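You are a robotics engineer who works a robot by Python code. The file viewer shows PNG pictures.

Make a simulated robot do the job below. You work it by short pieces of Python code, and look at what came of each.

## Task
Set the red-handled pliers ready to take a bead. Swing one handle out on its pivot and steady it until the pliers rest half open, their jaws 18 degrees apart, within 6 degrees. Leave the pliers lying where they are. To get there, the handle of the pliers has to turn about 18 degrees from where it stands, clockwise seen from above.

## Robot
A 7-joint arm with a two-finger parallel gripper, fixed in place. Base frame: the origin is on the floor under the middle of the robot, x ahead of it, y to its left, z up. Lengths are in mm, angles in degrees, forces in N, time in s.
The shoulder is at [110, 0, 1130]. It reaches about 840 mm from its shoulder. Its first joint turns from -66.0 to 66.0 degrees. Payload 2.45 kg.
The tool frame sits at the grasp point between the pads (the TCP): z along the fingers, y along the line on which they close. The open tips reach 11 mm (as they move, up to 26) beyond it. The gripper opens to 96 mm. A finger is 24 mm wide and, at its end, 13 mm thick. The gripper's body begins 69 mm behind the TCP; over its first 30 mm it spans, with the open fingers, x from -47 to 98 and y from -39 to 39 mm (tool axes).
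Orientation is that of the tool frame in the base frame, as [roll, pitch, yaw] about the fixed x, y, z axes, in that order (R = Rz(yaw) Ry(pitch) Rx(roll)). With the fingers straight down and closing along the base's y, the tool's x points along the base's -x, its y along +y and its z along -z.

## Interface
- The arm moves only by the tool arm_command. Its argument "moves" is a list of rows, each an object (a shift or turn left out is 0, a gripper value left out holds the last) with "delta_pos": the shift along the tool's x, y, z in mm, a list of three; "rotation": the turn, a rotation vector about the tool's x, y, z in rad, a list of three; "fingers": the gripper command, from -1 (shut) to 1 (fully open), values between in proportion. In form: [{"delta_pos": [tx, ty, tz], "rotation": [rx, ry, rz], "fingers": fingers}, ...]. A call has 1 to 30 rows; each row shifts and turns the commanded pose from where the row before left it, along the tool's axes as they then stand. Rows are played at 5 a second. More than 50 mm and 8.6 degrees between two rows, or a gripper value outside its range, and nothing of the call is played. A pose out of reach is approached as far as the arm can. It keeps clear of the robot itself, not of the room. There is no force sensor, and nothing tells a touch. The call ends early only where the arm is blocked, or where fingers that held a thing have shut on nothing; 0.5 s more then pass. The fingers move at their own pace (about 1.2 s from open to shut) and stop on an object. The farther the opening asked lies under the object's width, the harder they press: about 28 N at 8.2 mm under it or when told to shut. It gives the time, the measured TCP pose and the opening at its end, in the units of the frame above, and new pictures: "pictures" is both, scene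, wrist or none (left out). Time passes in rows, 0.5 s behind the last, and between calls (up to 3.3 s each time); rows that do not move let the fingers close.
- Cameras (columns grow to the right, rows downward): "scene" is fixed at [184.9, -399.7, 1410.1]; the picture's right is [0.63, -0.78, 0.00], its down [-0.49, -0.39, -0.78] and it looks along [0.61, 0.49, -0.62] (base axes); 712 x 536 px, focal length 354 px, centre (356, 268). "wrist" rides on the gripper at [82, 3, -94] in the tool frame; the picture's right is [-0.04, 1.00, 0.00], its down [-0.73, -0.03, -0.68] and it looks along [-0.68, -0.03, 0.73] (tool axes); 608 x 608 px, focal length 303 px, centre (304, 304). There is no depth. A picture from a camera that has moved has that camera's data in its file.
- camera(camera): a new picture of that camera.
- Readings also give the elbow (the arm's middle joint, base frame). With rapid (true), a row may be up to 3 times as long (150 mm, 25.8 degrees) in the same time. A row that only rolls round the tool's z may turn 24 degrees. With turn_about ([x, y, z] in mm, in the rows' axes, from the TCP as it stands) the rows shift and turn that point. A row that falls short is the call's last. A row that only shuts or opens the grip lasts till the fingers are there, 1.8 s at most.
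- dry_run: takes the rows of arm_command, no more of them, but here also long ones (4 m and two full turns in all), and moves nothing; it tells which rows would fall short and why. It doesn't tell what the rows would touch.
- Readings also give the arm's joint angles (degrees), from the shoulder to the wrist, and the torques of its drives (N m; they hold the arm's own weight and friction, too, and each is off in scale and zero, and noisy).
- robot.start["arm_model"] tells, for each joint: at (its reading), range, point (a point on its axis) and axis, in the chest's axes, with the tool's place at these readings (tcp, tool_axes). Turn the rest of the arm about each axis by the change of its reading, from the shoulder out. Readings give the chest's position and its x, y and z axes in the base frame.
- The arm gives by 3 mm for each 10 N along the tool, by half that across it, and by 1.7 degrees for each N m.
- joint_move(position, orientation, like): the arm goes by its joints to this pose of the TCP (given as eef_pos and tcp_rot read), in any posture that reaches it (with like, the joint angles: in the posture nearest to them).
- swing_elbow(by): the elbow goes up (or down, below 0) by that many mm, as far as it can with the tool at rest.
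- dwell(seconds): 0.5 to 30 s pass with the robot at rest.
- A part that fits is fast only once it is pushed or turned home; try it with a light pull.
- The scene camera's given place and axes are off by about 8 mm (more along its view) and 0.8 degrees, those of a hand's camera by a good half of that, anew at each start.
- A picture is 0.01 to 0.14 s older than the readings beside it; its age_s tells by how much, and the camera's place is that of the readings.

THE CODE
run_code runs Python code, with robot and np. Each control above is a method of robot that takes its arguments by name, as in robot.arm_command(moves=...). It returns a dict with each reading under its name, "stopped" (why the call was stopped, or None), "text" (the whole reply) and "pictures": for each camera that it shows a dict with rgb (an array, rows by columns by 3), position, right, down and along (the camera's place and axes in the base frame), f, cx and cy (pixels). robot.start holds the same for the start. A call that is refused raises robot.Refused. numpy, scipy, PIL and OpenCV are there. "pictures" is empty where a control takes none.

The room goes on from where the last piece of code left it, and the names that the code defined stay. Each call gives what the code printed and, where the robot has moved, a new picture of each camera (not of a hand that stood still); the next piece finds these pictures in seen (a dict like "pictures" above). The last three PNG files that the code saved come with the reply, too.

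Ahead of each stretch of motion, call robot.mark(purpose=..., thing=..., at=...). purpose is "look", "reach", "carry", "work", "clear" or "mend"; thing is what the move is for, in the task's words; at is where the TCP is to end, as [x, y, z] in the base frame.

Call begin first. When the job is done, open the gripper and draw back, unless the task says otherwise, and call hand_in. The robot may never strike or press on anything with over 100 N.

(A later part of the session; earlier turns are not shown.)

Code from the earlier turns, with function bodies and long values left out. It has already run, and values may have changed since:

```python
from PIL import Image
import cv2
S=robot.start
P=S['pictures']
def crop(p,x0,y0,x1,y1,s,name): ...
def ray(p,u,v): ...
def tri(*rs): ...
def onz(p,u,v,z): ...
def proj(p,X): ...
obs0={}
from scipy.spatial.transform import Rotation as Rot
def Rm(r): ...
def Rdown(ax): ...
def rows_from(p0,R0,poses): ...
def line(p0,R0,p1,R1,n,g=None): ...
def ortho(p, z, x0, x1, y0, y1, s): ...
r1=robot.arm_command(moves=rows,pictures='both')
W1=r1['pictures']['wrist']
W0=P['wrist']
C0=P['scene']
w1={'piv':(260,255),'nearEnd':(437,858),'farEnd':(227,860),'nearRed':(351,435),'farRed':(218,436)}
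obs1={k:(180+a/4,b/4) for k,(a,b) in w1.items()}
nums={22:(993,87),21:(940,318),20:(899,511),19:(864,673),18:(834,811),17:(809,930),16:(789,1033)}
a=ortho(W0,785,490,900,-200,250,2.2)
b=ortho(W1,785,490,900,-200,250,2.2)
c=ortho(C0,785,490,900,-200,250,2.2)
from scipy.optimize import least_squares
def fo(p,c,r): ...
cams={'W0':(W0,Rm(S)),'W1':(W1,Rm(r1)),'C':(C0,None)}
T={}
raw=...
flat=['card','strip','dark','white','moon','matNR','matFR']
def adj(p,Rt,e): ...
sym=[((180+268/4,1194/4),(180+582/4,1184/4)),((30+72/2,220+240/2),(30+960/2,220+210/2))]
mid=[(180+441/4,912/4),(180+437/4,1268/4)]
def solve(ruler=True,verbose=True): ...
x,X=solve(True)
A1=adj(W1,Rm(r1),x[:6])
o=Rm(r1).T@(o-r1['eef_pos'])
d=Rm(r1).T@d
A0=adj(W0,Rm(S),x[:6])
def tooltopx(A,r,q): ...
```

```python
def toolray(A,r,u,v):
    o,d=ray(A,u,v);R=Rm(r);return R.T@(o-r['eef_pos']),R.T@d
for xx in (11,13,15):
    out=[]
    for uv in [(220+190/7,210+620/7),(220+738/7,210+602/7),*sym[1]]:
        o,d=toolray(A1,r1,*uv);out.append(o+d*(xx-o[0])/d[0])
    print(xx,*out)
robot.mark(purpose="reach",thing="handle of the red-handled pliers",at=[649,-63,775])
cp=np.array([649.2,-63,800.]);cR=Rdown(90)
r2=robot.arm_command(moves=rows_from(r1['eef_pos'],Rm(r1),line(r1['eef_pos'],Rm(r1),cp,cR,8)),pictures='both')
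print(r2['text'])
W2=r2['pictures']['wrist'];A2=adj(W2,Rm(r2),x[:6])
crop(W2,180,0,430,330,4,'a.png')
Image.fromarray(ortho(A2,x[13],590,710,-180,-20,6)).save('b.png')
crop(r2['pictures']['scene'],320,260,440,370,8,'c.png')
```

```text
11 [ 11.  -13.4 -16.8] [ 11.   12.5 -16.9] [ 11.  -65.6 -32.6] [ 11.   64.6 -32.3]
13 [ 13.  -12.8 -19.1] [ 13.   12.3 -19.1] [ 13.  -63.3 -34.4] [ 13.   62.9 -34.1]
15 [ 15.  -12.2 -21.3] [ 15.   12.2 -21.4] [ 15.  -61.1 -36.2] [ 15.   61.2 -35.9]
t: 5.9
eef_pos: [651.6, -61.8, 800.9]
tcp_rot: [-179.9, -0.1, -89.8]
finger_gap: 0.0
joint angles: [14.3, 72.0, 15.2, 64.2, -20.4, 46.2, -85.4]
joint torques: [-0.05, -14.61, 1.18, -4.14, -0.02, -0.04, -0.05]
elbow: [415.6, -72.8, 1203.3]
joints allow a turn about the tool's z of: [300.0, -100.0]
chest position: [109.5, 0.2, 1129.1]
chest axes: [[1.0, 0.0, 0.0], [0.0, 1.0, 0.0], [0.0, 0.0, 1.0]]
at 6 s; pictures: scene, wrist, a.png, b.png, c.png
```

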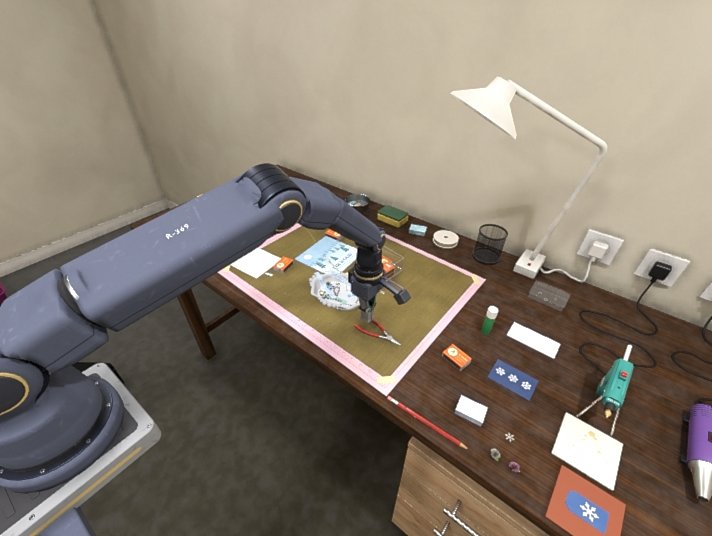

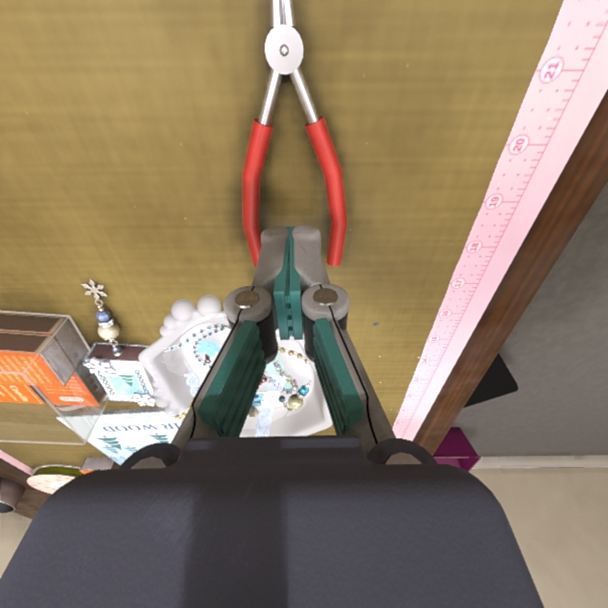

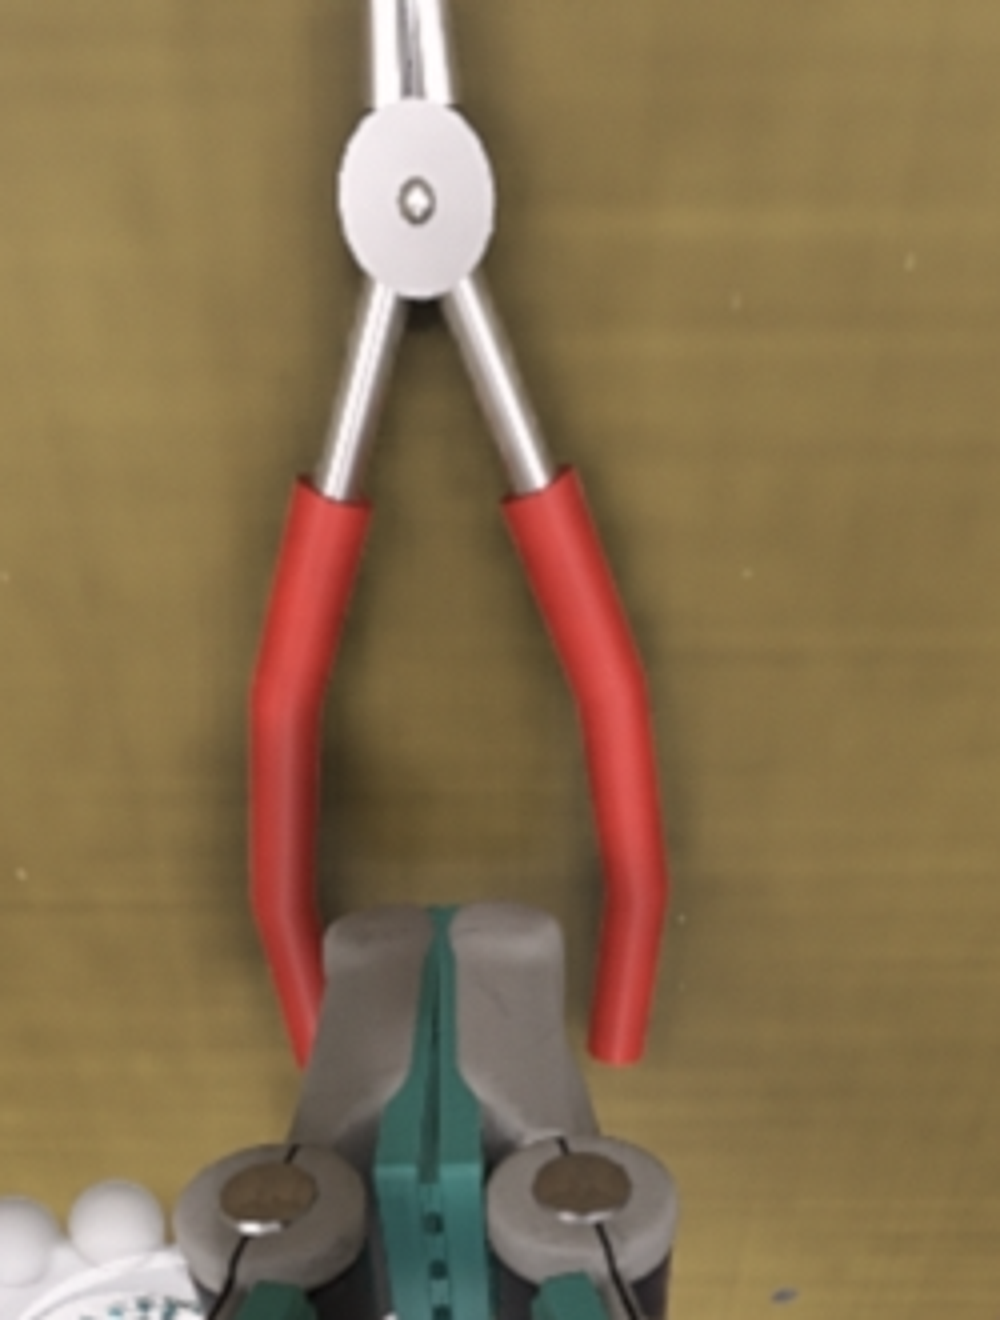

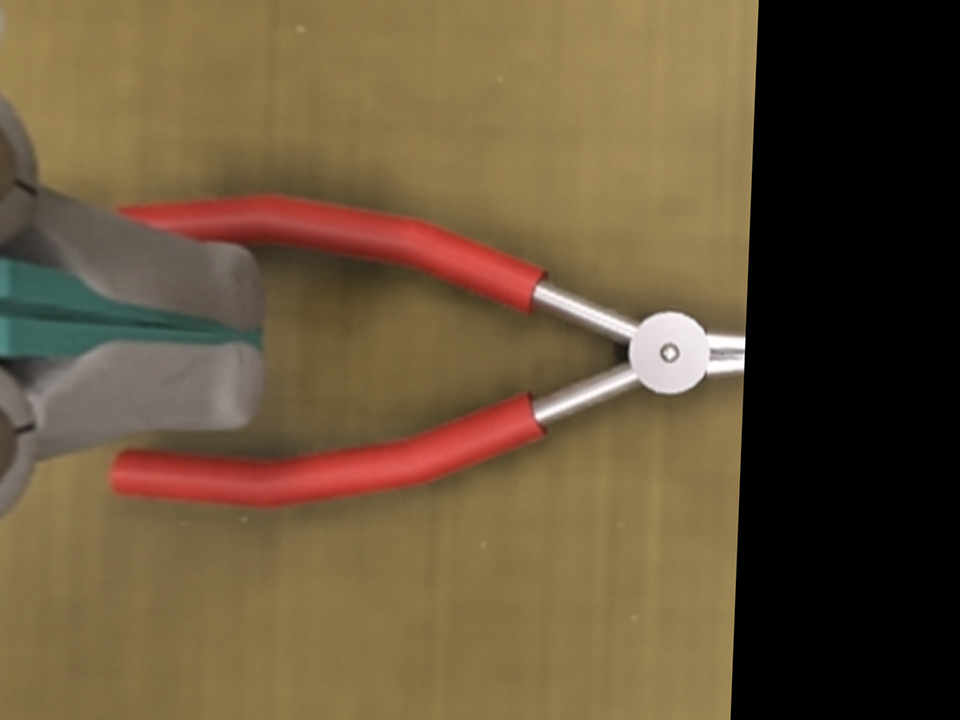

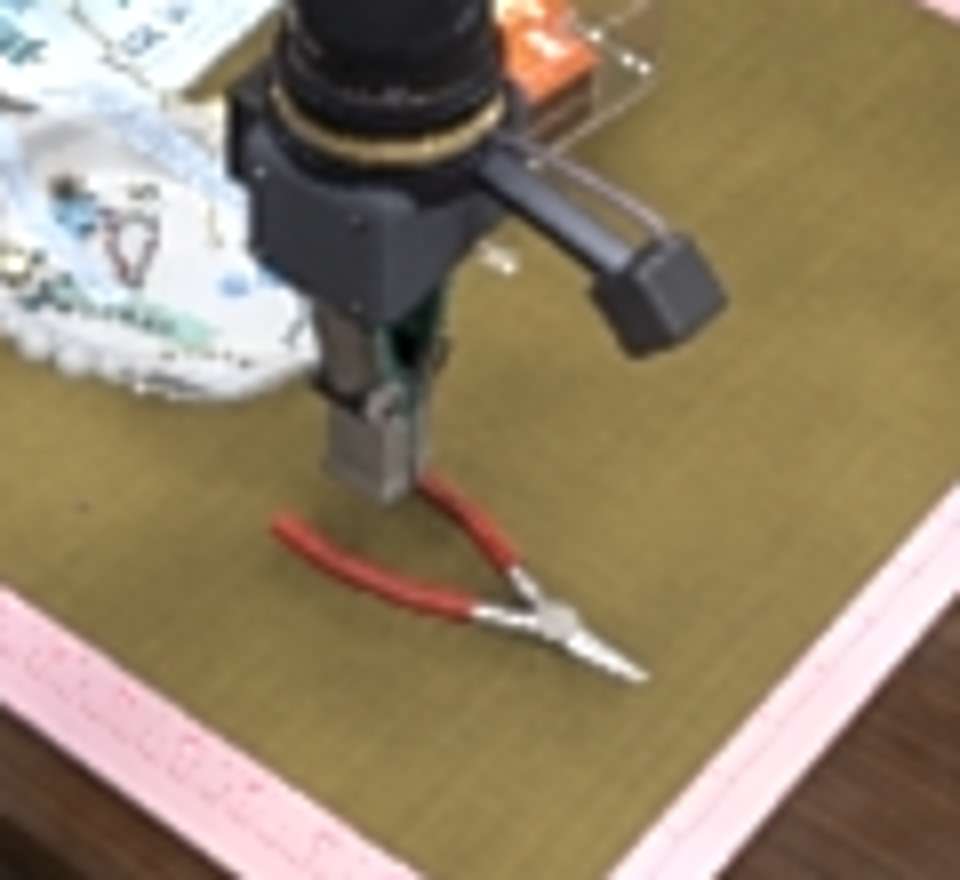

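```python
crop(W2,430,40,590,320,4,'a.png')
n2={21:(552,70),20:(518.5,144.5),19:(494,202),18:(474,247.5),17:(458,285)}
for z in (747,749,751):
    q=np.array([onz(A2,*uv,z) for uv in n2.values()]);q1=np.array([onz(A1,180+a/4,b/4,z) for a,b in nums.values()])
    print(z,np.linalg.norm(np.diff(q,axis=0),axis=1),np.linalg.norm(q[0]-q[-1])/4,np.linalg.norm(q1[1]-q1[-2])/4)
# scale match of the mat texture between the two views
for z in (749,):
    a=cv2.cvtColor(ortho(A1,z,535,730,-145,-30,3),cv2.COLOR_RGB2GRAY).astype('f4');b=cv2.cvtColor(ortho(A2,z,535,730,-145,-30,3),cv2.COLOR_RGB2GRAY).astype('f4')
    a-=cv2.GaussianBlur(a,(0,0),6);b-=cv2.GaussianBlur(b,(0,0),6)
    m=np.ones(a.shape,'u1');m[int((730-685)*3):int((730-615)*3)]=0
    a=np.clip(a,-8,8);b=np.clip(b,-8,8)
    cc,M=cv2.findTransformECC(a,b,np.array([[1,0,-2],[0,1,-6]],'f4'),cv2.MOTION_AFFINE,(3,200,1e-6),m,5)
    with np.printoptions(precision=4):print(cc,M)
# finger geometry in the tool frame
for uv in [(180+441/4,908/4)]:
    o,d=toolray(A2,r2,*uv);print([o+d*(z-o[2])/d[2] for z in (24,26,28)])
# inner edge of a handle, (along, across) from the pivot
edge=np.array([[23.5,6.6],[44,14.5],[67,18.3],[91,16.5]])
for rc in (66,70,74):
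  for th in (0,6,12,18,24):
    a=np.radians(th/2);e=edge@np.array([[np.cos(a),np.sin(a)],[-np.sin(a),np.cos(a)]])
    s=np.linspace(rc-11,rc+11,23);h=np.interp(s,e[:,0],e[:,1]);print(rc,th,'gap',round(2*h.min()-26,1),'at',s[h.argmin()])
```

```text
747 [25.9 26.1 26.2 26.7] 26.211780029369823 25.672024591716248
749 [25.6 25.7 25.8 26.3] 25.8497649338226 25.443749024783365
751 [25.2 25.4 25.4 25.9] 25.48774983827538 25.21547345785048
0.8200321667842879 [[ 0.9981  0.     -2.8929]
 [ 0.0016  1.0024 -7.1122]]
[array([14.3, -0.5, 24. ]), array([13.2, -0.6, 26. ]), array([12.1, -0.8, 28. ])]
66 0 gap 6.6 at 55.0
66 6 gap 12.8 at 55.0
66 12 gap 19.1 at 55.0
66 18 gap 25.6 at 55.0
66 24 gap 32.4 at 55.0
70 0 gap 8.0 at 59.0
70 6 gap 14.5 at 59.0
70 12 gap 21.3 at 59.0
70 18 gap 28.2 at 59.0
70 24 gap 35.5 at 59.0
74 0 gap 7.9 at 85.0
74 6 gap 16.3 at 63.0
74 12 gap 23.5 at 63.0
74 18 gap 30.9 at 63.0
74 24 gap 38.0 at 63.0
at 6 s; pictures: a.png
```

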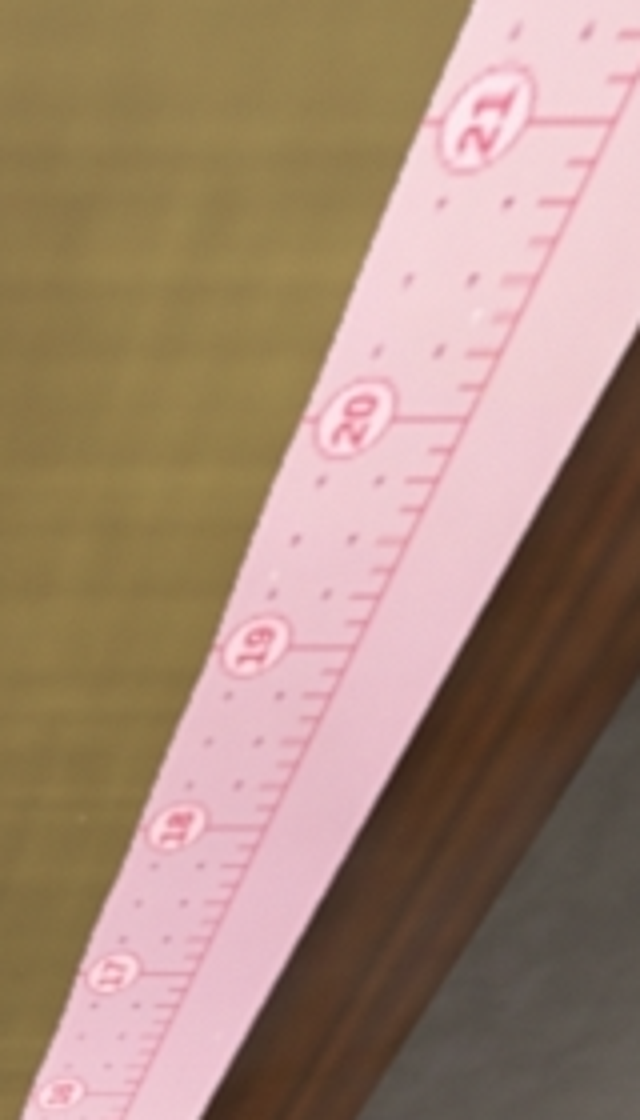

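```python
robot.mark(purpose="reach",thing="handle of the red-handled pliers",at=[651,-62,777])
p2=np.array(r2['eef_pos']);R2=Rm(r2)
r3=robot.arm_command(moves=rows_from(p2,R2,line(p2,R2,p2+[-0.3,0,-24],R2,5)),pictures='both')
print(r3['text'])
W3=r3['pictures']['wrist'];A3=adj(W3,Rm(r3),x[:6])
crop(W3,160,0,430,330,4,'a.png')
Image.fromarray(ortho(A3,754,590,710,-180,-20,6)).save('b.png')
crop(r3['pictures']['scene'],330,280,420,360,10,'c.png')
```

```text
t: 7.2
eef_pos: [649.5, -62.6, 777.0]
tcp_rot: [-179.9, -0.1, -89.8]
finger_gap: 0.0
joint angles: [14.1, 75.3, 14.8, 62.1, -20.7, 44.8, -85.6]
joint torques: [-0.01, -14.4, 1.12, -3.61, 0.01, -0.23, -0.1]
elbow: [418.7, -69.5, 1184.9]
joints allow a turn about the tool's z of: [300.0, -100.0]
chest position: [109.4, 0.2, 1129.1]
chest axes: [[1.0, 0.0, 0.0001], [0.0, 1.0, 0.0], [-0.0001, 0.0, 1.0]]
at 7 s; pictures: scene, wrist, a.png, b.png, c.png
```

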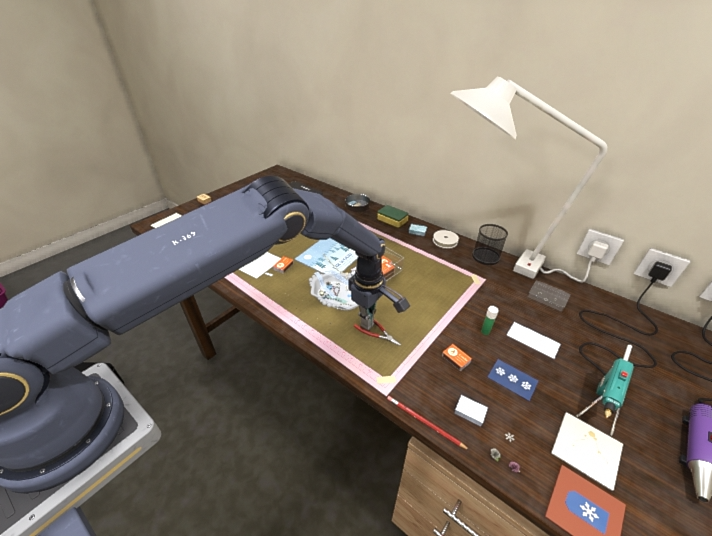

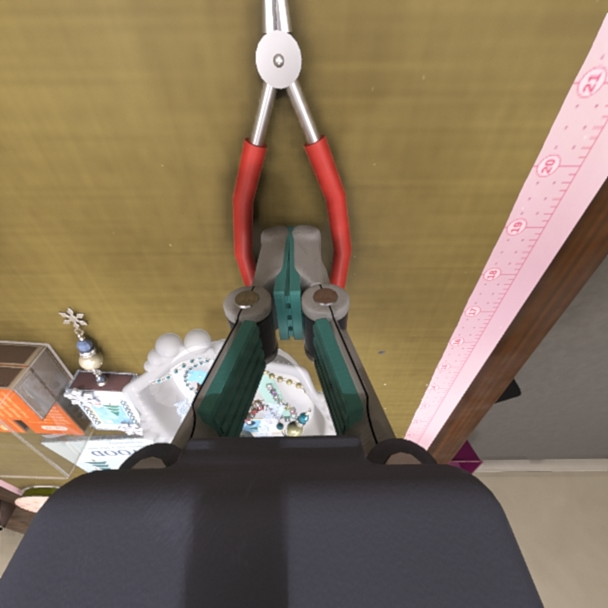

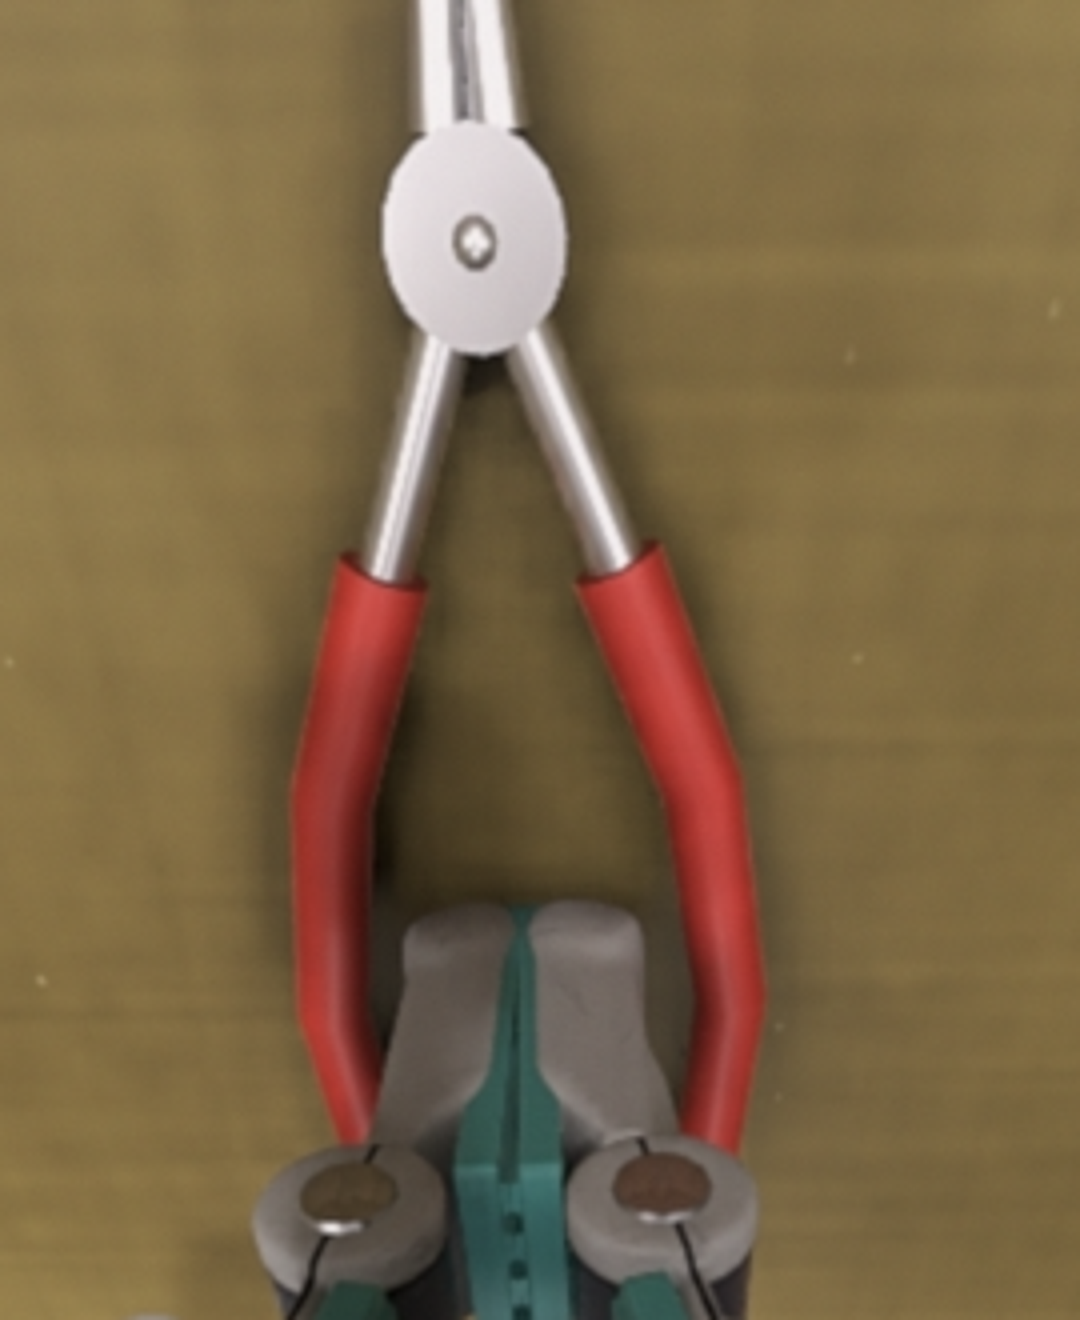

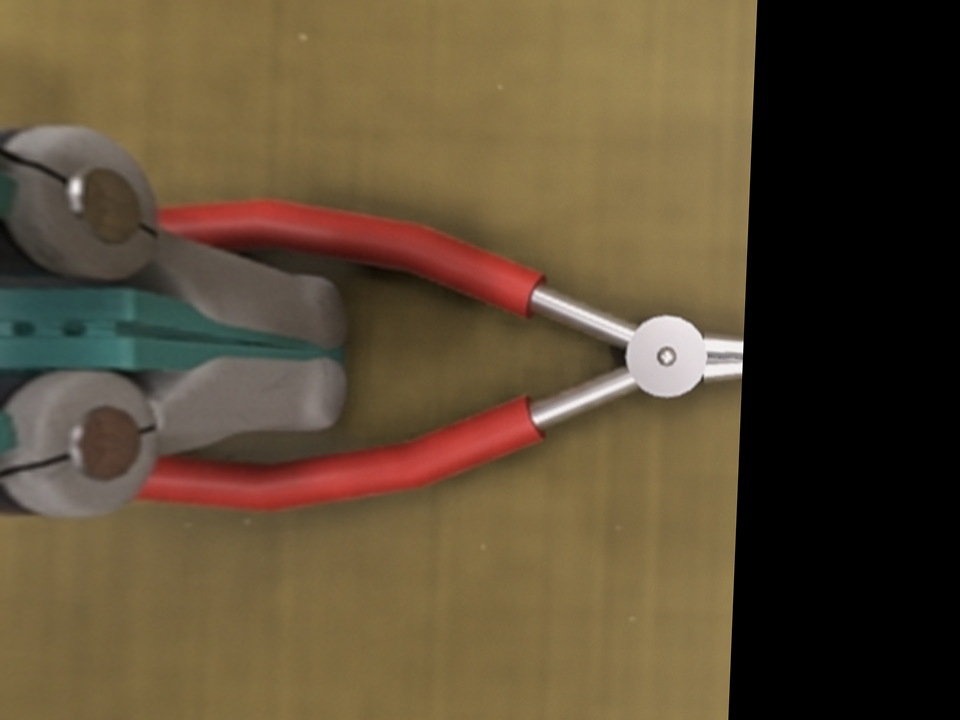

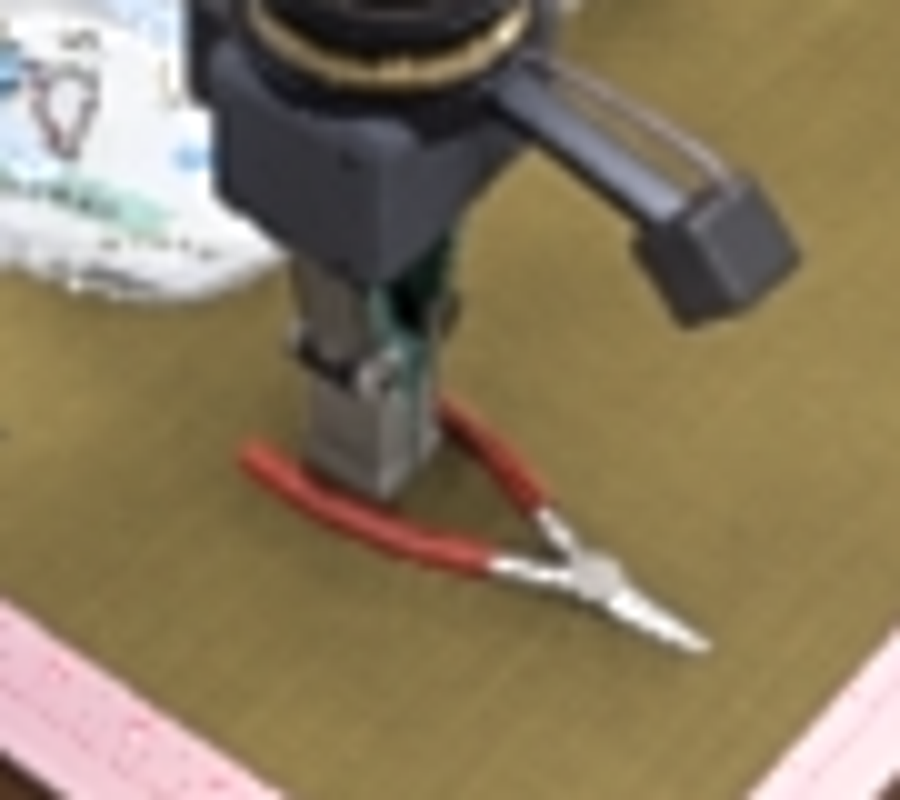

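```python
AC=adj(r3['pictures']['scene'],None,x[6:12])
def sc(q): return (proj(AC,q)-[330,280])*10
for n,q in {'nearEnd':[630.3,-40,754],'nearRed':[640,-109.3,754],'farRed':[660.7,-109.3,754],'bend':[628.6,-64.5,754]}.items():print(n,sc(q))
for z in (749,751,753,755,757):print(z,sc([638,-74.6,z]),sc([638,-50.6,z]),sc([663,-74.6,z]))
crop(r3['pictures']['scene'],350,310,390,345,24,'a.png')
def redpts(A,z=754):
    s=6;im=ortho(A,z,590,720,-180,-20,s).astype(float)
    m=(im[...,0]>1.75*im[...,1])&(im[...,0]>70)
    r,c=np.nonzero(m);return np.stack([720-(r+.5)/s,-20-(c+.5)/s],1)
def hang(A,piv,r0=28,r1_=60):
    q=redpts(A)-piv[:2];r=np.hypot(*q.T);a=np.degrees(np.arctan2(q[:,1],q[:,0]));a=a[(r>r0)&(r<r1_)]
    m=a.mean();return a[a>m].mean(),a[a<m].mean(),a[a>m].mean()-a[a<m].mean()
piv3=onz(A3,160+475/4,241/4,757);piv2=onz(A2,180+416/4,200/4,757);piv1=onz(A1,*obs1['piv'],757)
print(piv1,hang(A1,piv1));print(piv2,hang(A2,piv2));print(piv3,hang(A3,piv3))
```

```text
nearEnd [244.3 444.1]
nearRed [495.8 555.4]
farRed [545.  503.5]
bend [318.6 495.2]
749 [374.4 505.4] [297.1 459.3] [434.6 445. ]
751 [374.6 499.9] [297.1 453.9] [434.9 439.5]
753 [374.8 494.5] [297.2 448.4] [435.1 434.1]
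755 [375. 489.] [297.2 443. ] [435.4 428.6]
757 [375.2 483.5] [297.3 437.5] [435.7 423.2]
[ 648.8 -132.9  757. ] (np.float64(112.39593309942131), np.float64(67.32062690788638), np.float64(45.075306191534935))
[ 651.  -131.9  757. ] (np.float64(112.37438615771859), np.float64(67.25643446379405), np.float64(45.11795169392454))
[ 650.4 -131.4  757. ] (np.float64(112.25358646232168), np.float64(66.80443157784158), np.float64(45.449154884480095))
at 7 s; pictures: a.png
```

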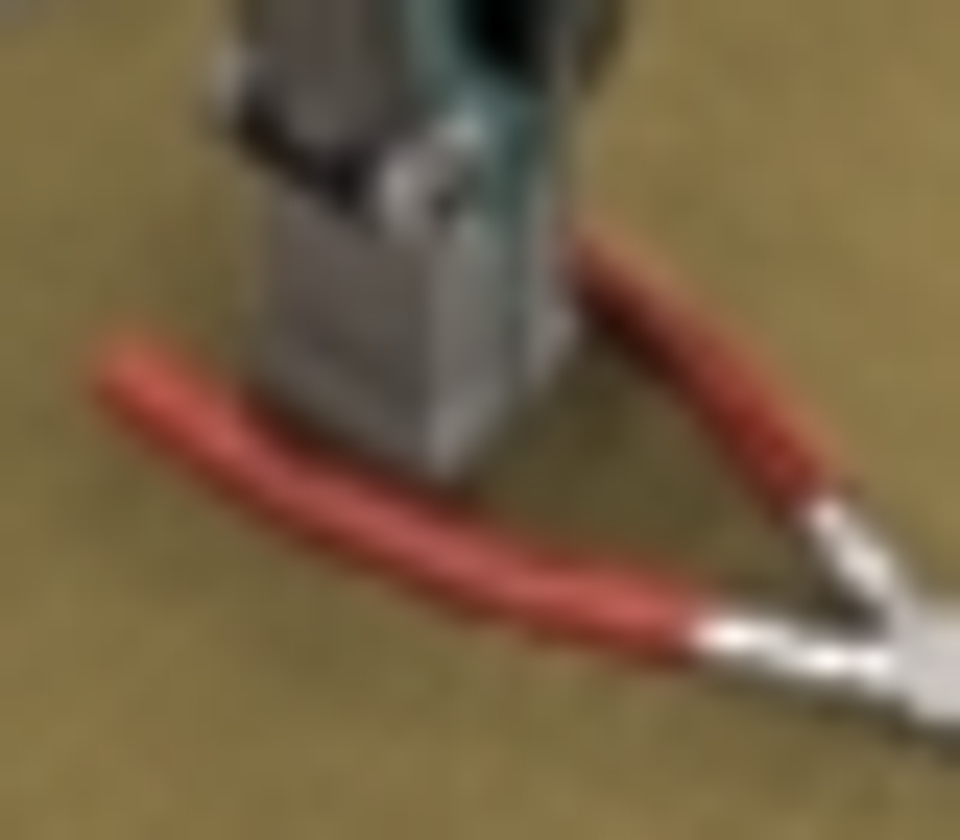

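```python
p3=np.array(r3['eef_pos']);R3=Rm(r3)
def arc(p,R,piv,deg,dz=0):
    Q=Rot.from_euler('z',-deg,degrees=True).as_matrix();c=np.array([piv[0],piv[1],p[2]])
    return c+Q@(p-c)+[0,0,dz],Q@R
G=lambda gap:gap/48-1
plan=[(4,0,-.7),(8,0,-1.2),(12,0,-1.2),(16,1.6,-1.2),(20,3.4,-1.2),(24,5.2,-1.2),(28,7,-1.2),(28,8.6,-1.2),(28,8.6,-1.2)]
poses=[(*arc(p3,R3,piv3,a,dz),G(g)) for g,a,dz in plan]
robot.mark(purpose="work",thing="handle of the red-handled pliers",at=poses[-1][0].round(1).tolist())
r4=robot.arm_command(moves=rows_from(p3,R3,poses),pictures='both')
print(r4['text'])
W4=r4['pictures']['wrist'];A4=adj(W4,Rm(r4),x[:6])
crop(W4,160,0,430,330,4,'a.png')
Image.fromarray(ortho(A4,754,590,710,-180,-20,6)).save('b.png')
crop(r4['pictures']['scene'],330,280,420,360,10,'c.png')
print(hang(A4,piv3))
```

```text
t: 10.1
eef_pos: [660.2, -64.1, 779.2]
tcp_rot: [-179.9, 0.2, -98.1]
finger_gap: 28.4
joint angles: [13.1, 76.9, 13.7, 57.5, -18.2, 47.4, -79.2]
joint torques: [-0.26, -12.27, 1.6, -3.59, 0.19, -0.99, -0.01]
elbow: [422.1, -67.3, 1176.0]
joints allow a turn about the tool's z of: [280.0, -110.0]
chest position: [109.3, 0.2, 1129.1]
chest axes: [[1.0, 0.0, 0.0002], [0.0, 1.0, 0.0], [-0.0002, 0.0, 1.0]]
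(np.float64(111.74093768151012), np.float64(48.11591441798483), np.float64(63.625023263525286))
at 10 s; pictures: scene, wrist, a.png, b.png, c.png
```

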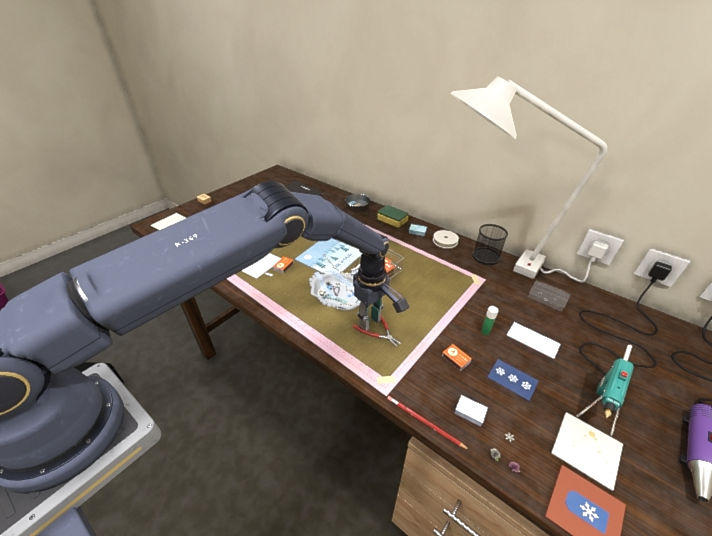

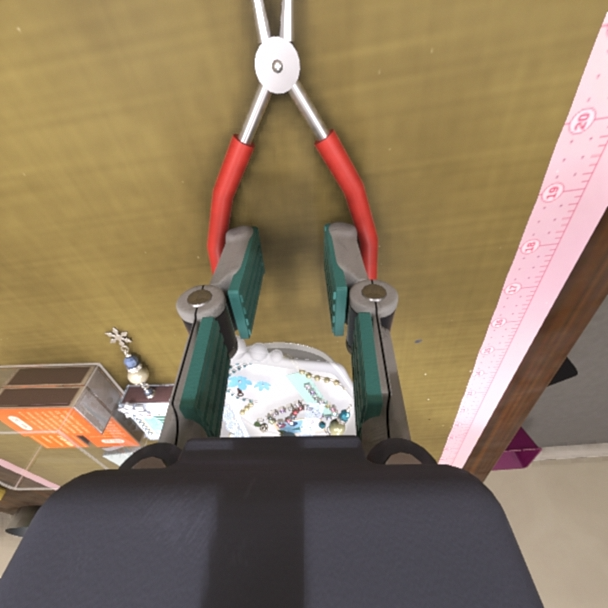

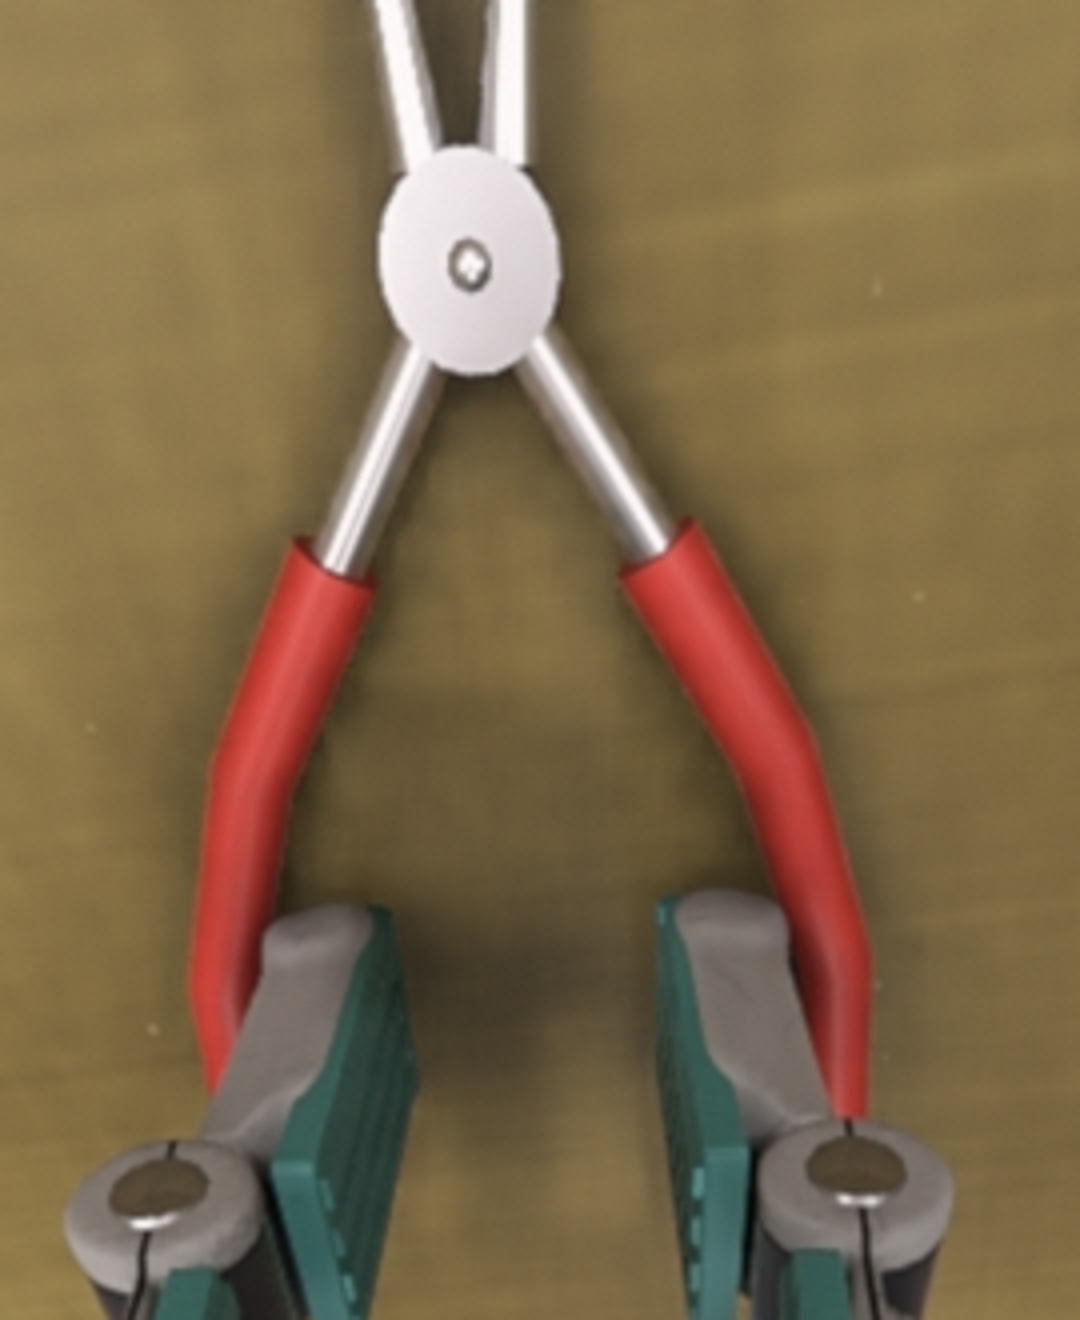

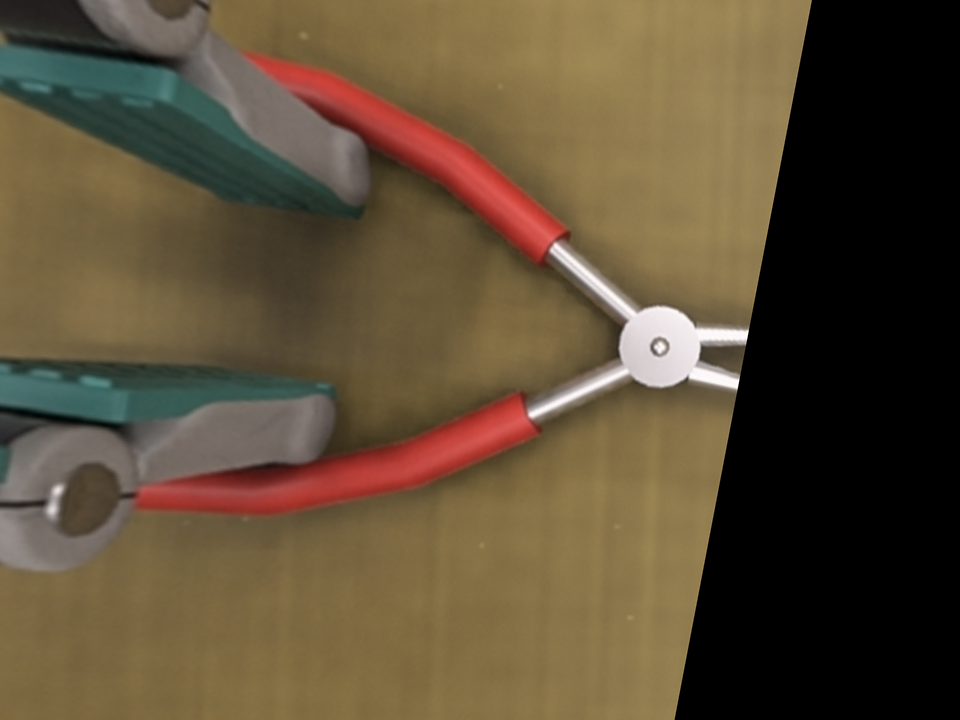

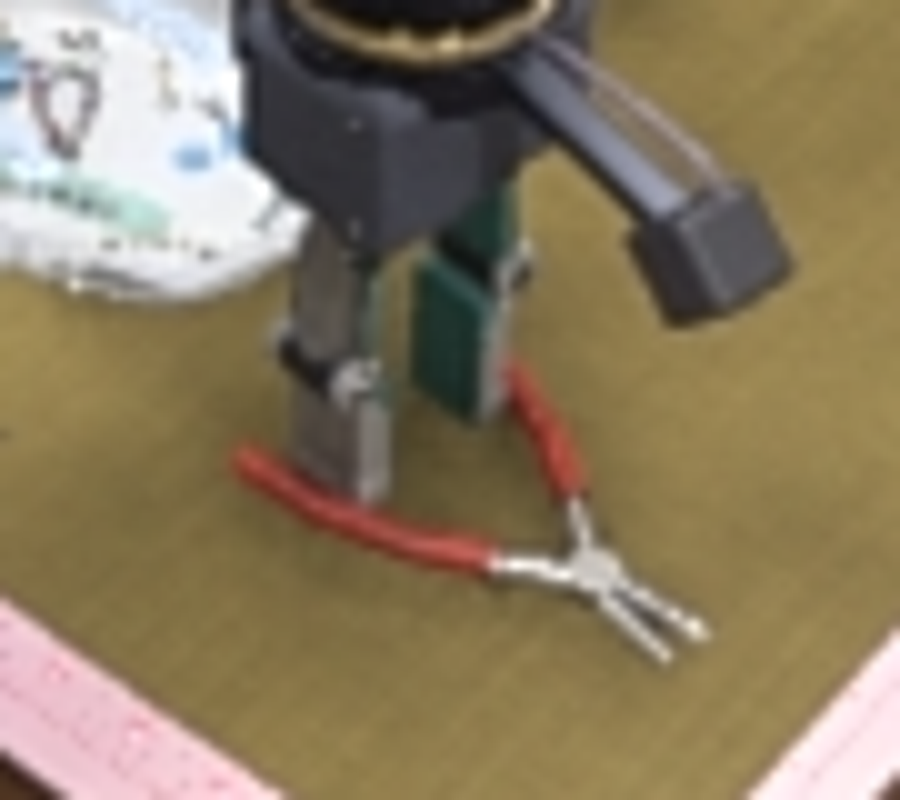

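```python
piv4=onz(A4,160+469/4,264/4,757);h=hang(A4,piv4);print(piv4,h,'opened by',h[2]-45.2)
```

```text
[ 652.  -130.3  757. ] (np.float64(114.35335099815961), np.float64(48.9547151502196), np.float64(65.39863584794001)) opened by 20.19863584794001
at 10 s; pictures: none, as the robot has not moved
```

```python
p4=np.array(r4['eef_pos']);R4=Rm(r4)
end=p4+[-8,-18,125]
robot.mark(purpose="clear",thing="red-handled pliers",at=end.round(1).tolist())
poses=[(p4+[0,0,dz],R4,G(21)) for dz in (2,3.5,4.5)]
n=9
for i in range(1,n+1):
    t=i/n;s=3*t*t-2*t**3;z=4.5+120.5*s;k=max(0,(s-.15)/.85)**1.5
    poses.append((p4+[-8*k,-18*k,z],R4,G(21) if z<45 else 1.0))
r5=robot.arm_command(moves=rows_from(p4,R4,poses),pictures='both')
print(r5['text'])
W5=r5['pictures']['wrist'];A5=adj(W5,Rm(r5),x[:6])
Image.fromarray(ortho(A5,754,590,710,-180,-20,6)).save('b.png')
crop(r5['pictures']['scene'],330,280,420,360,10,'c.png')
```

```text
t: 13.0
eef_pos: [652.6, -79.6, 900.5]
tcp_rot: [-180.0, 0.2, -98.2]
finger_gap: 96.3
joint angles: [16.6, 60.4, 15.7, 66.6, -16.6, 55.1, -80.7]
joint torques: [0.34, -14.64, 1.2, -4.89, 0.03, 0.13, -0.15]
elbow: [396.8, -77.0, 1268.4]
joints allow a turn about the tool's z of: [290.0, -110.0]
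chest position: [109.5, 0.2, 1129.1]
chest axes: [[1.0, 0.0, 0.0], [0.0, 1.0, 0.0], [0.0, 0.0, 1.0]]
at 13 s; pictures: scene, wrist, b.png, c.png
```

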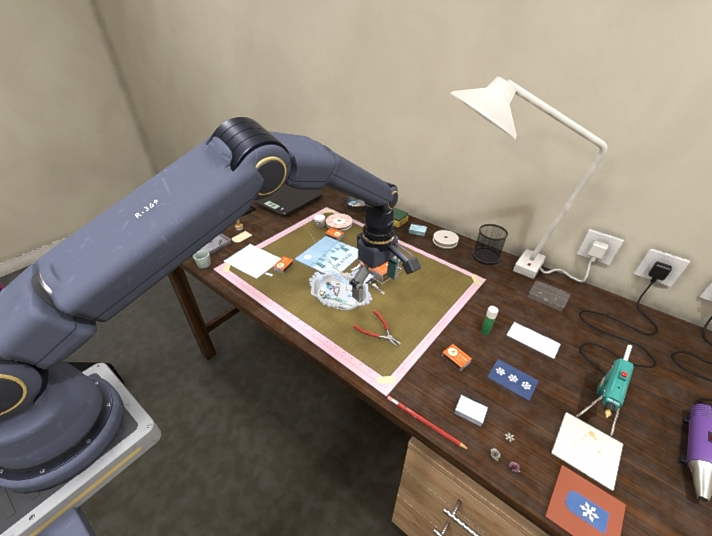

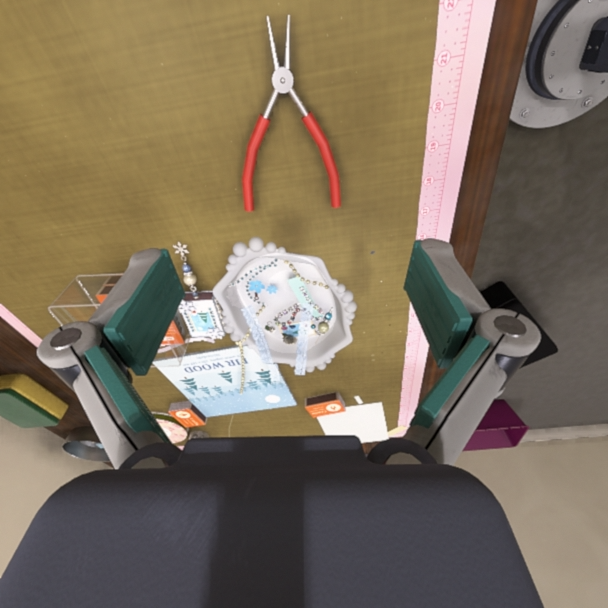

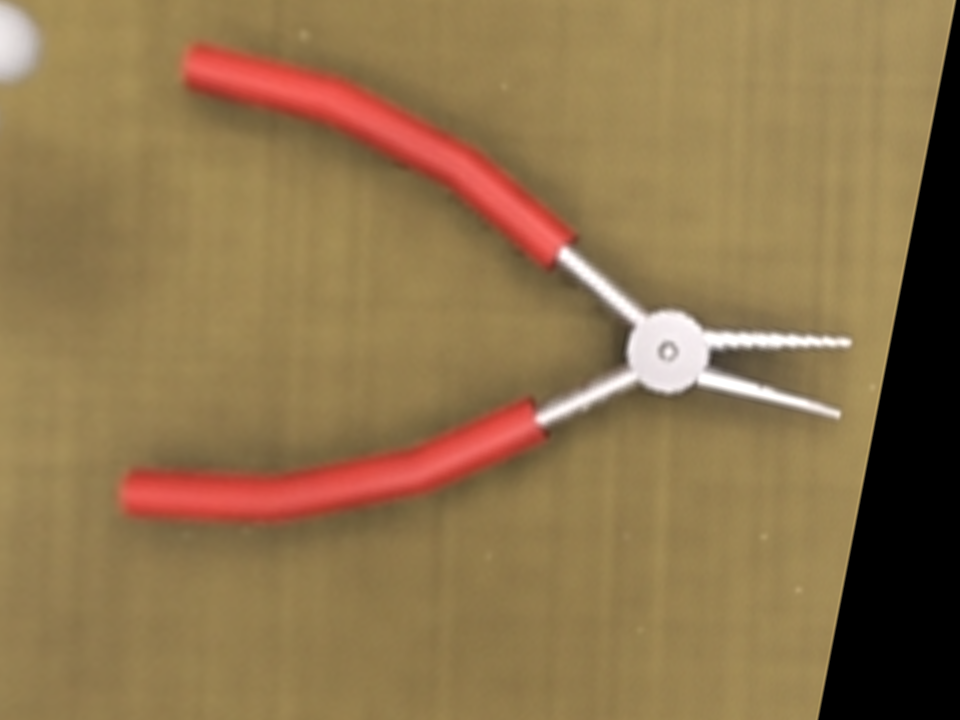

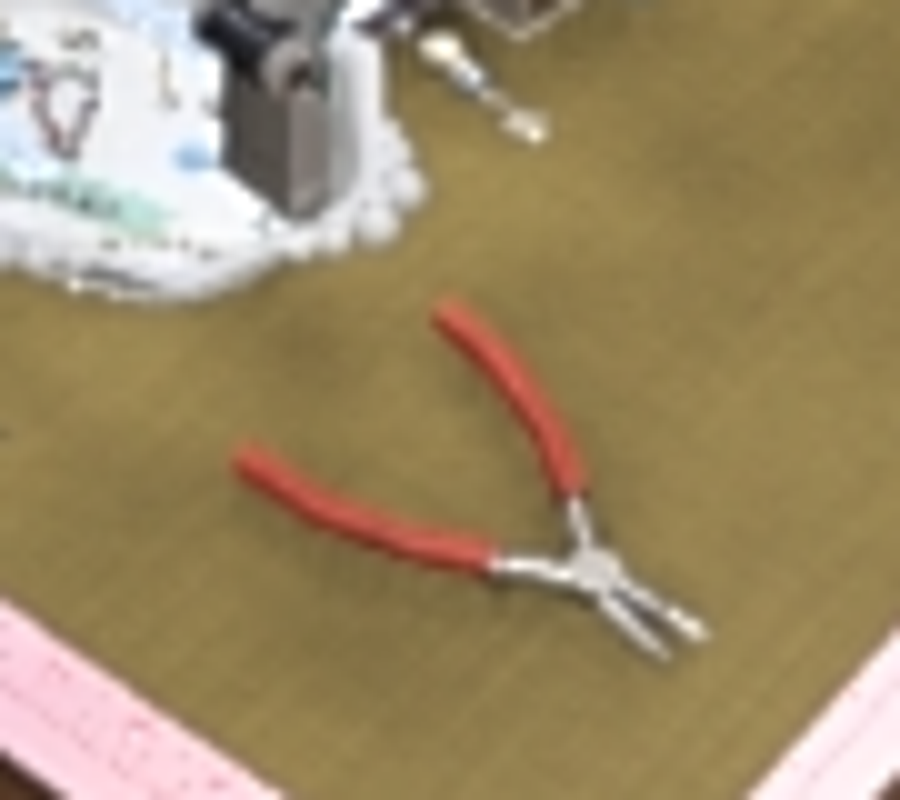

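```python
uv=proj(A5,[710-351/6,-20-668/6,754]);piv5=onz(A5,*uv,757)
h0=hang(A1,piv1,28,88);h5=hang(A5,piv5,28,88)
print(piv1,piv5,h0,h5,'opened by',h5[2]-h0[2])
```

```text
[ 648.8 -132.9  757. ] [ 651.3 -131.6  757. ] (np.float64(109.68306236824476), np.float64(70.02734510423623), np.float64(39.65571726400853)) (np.float64(112.07697474898495), np.float64(51.707376213032994), np.float64(60.36959853595196)) opened by 20.71388127194343
at 13 s; pictures: none, as the robot has not moved
```

Request:
hand_in()

```text
Handed in.
```

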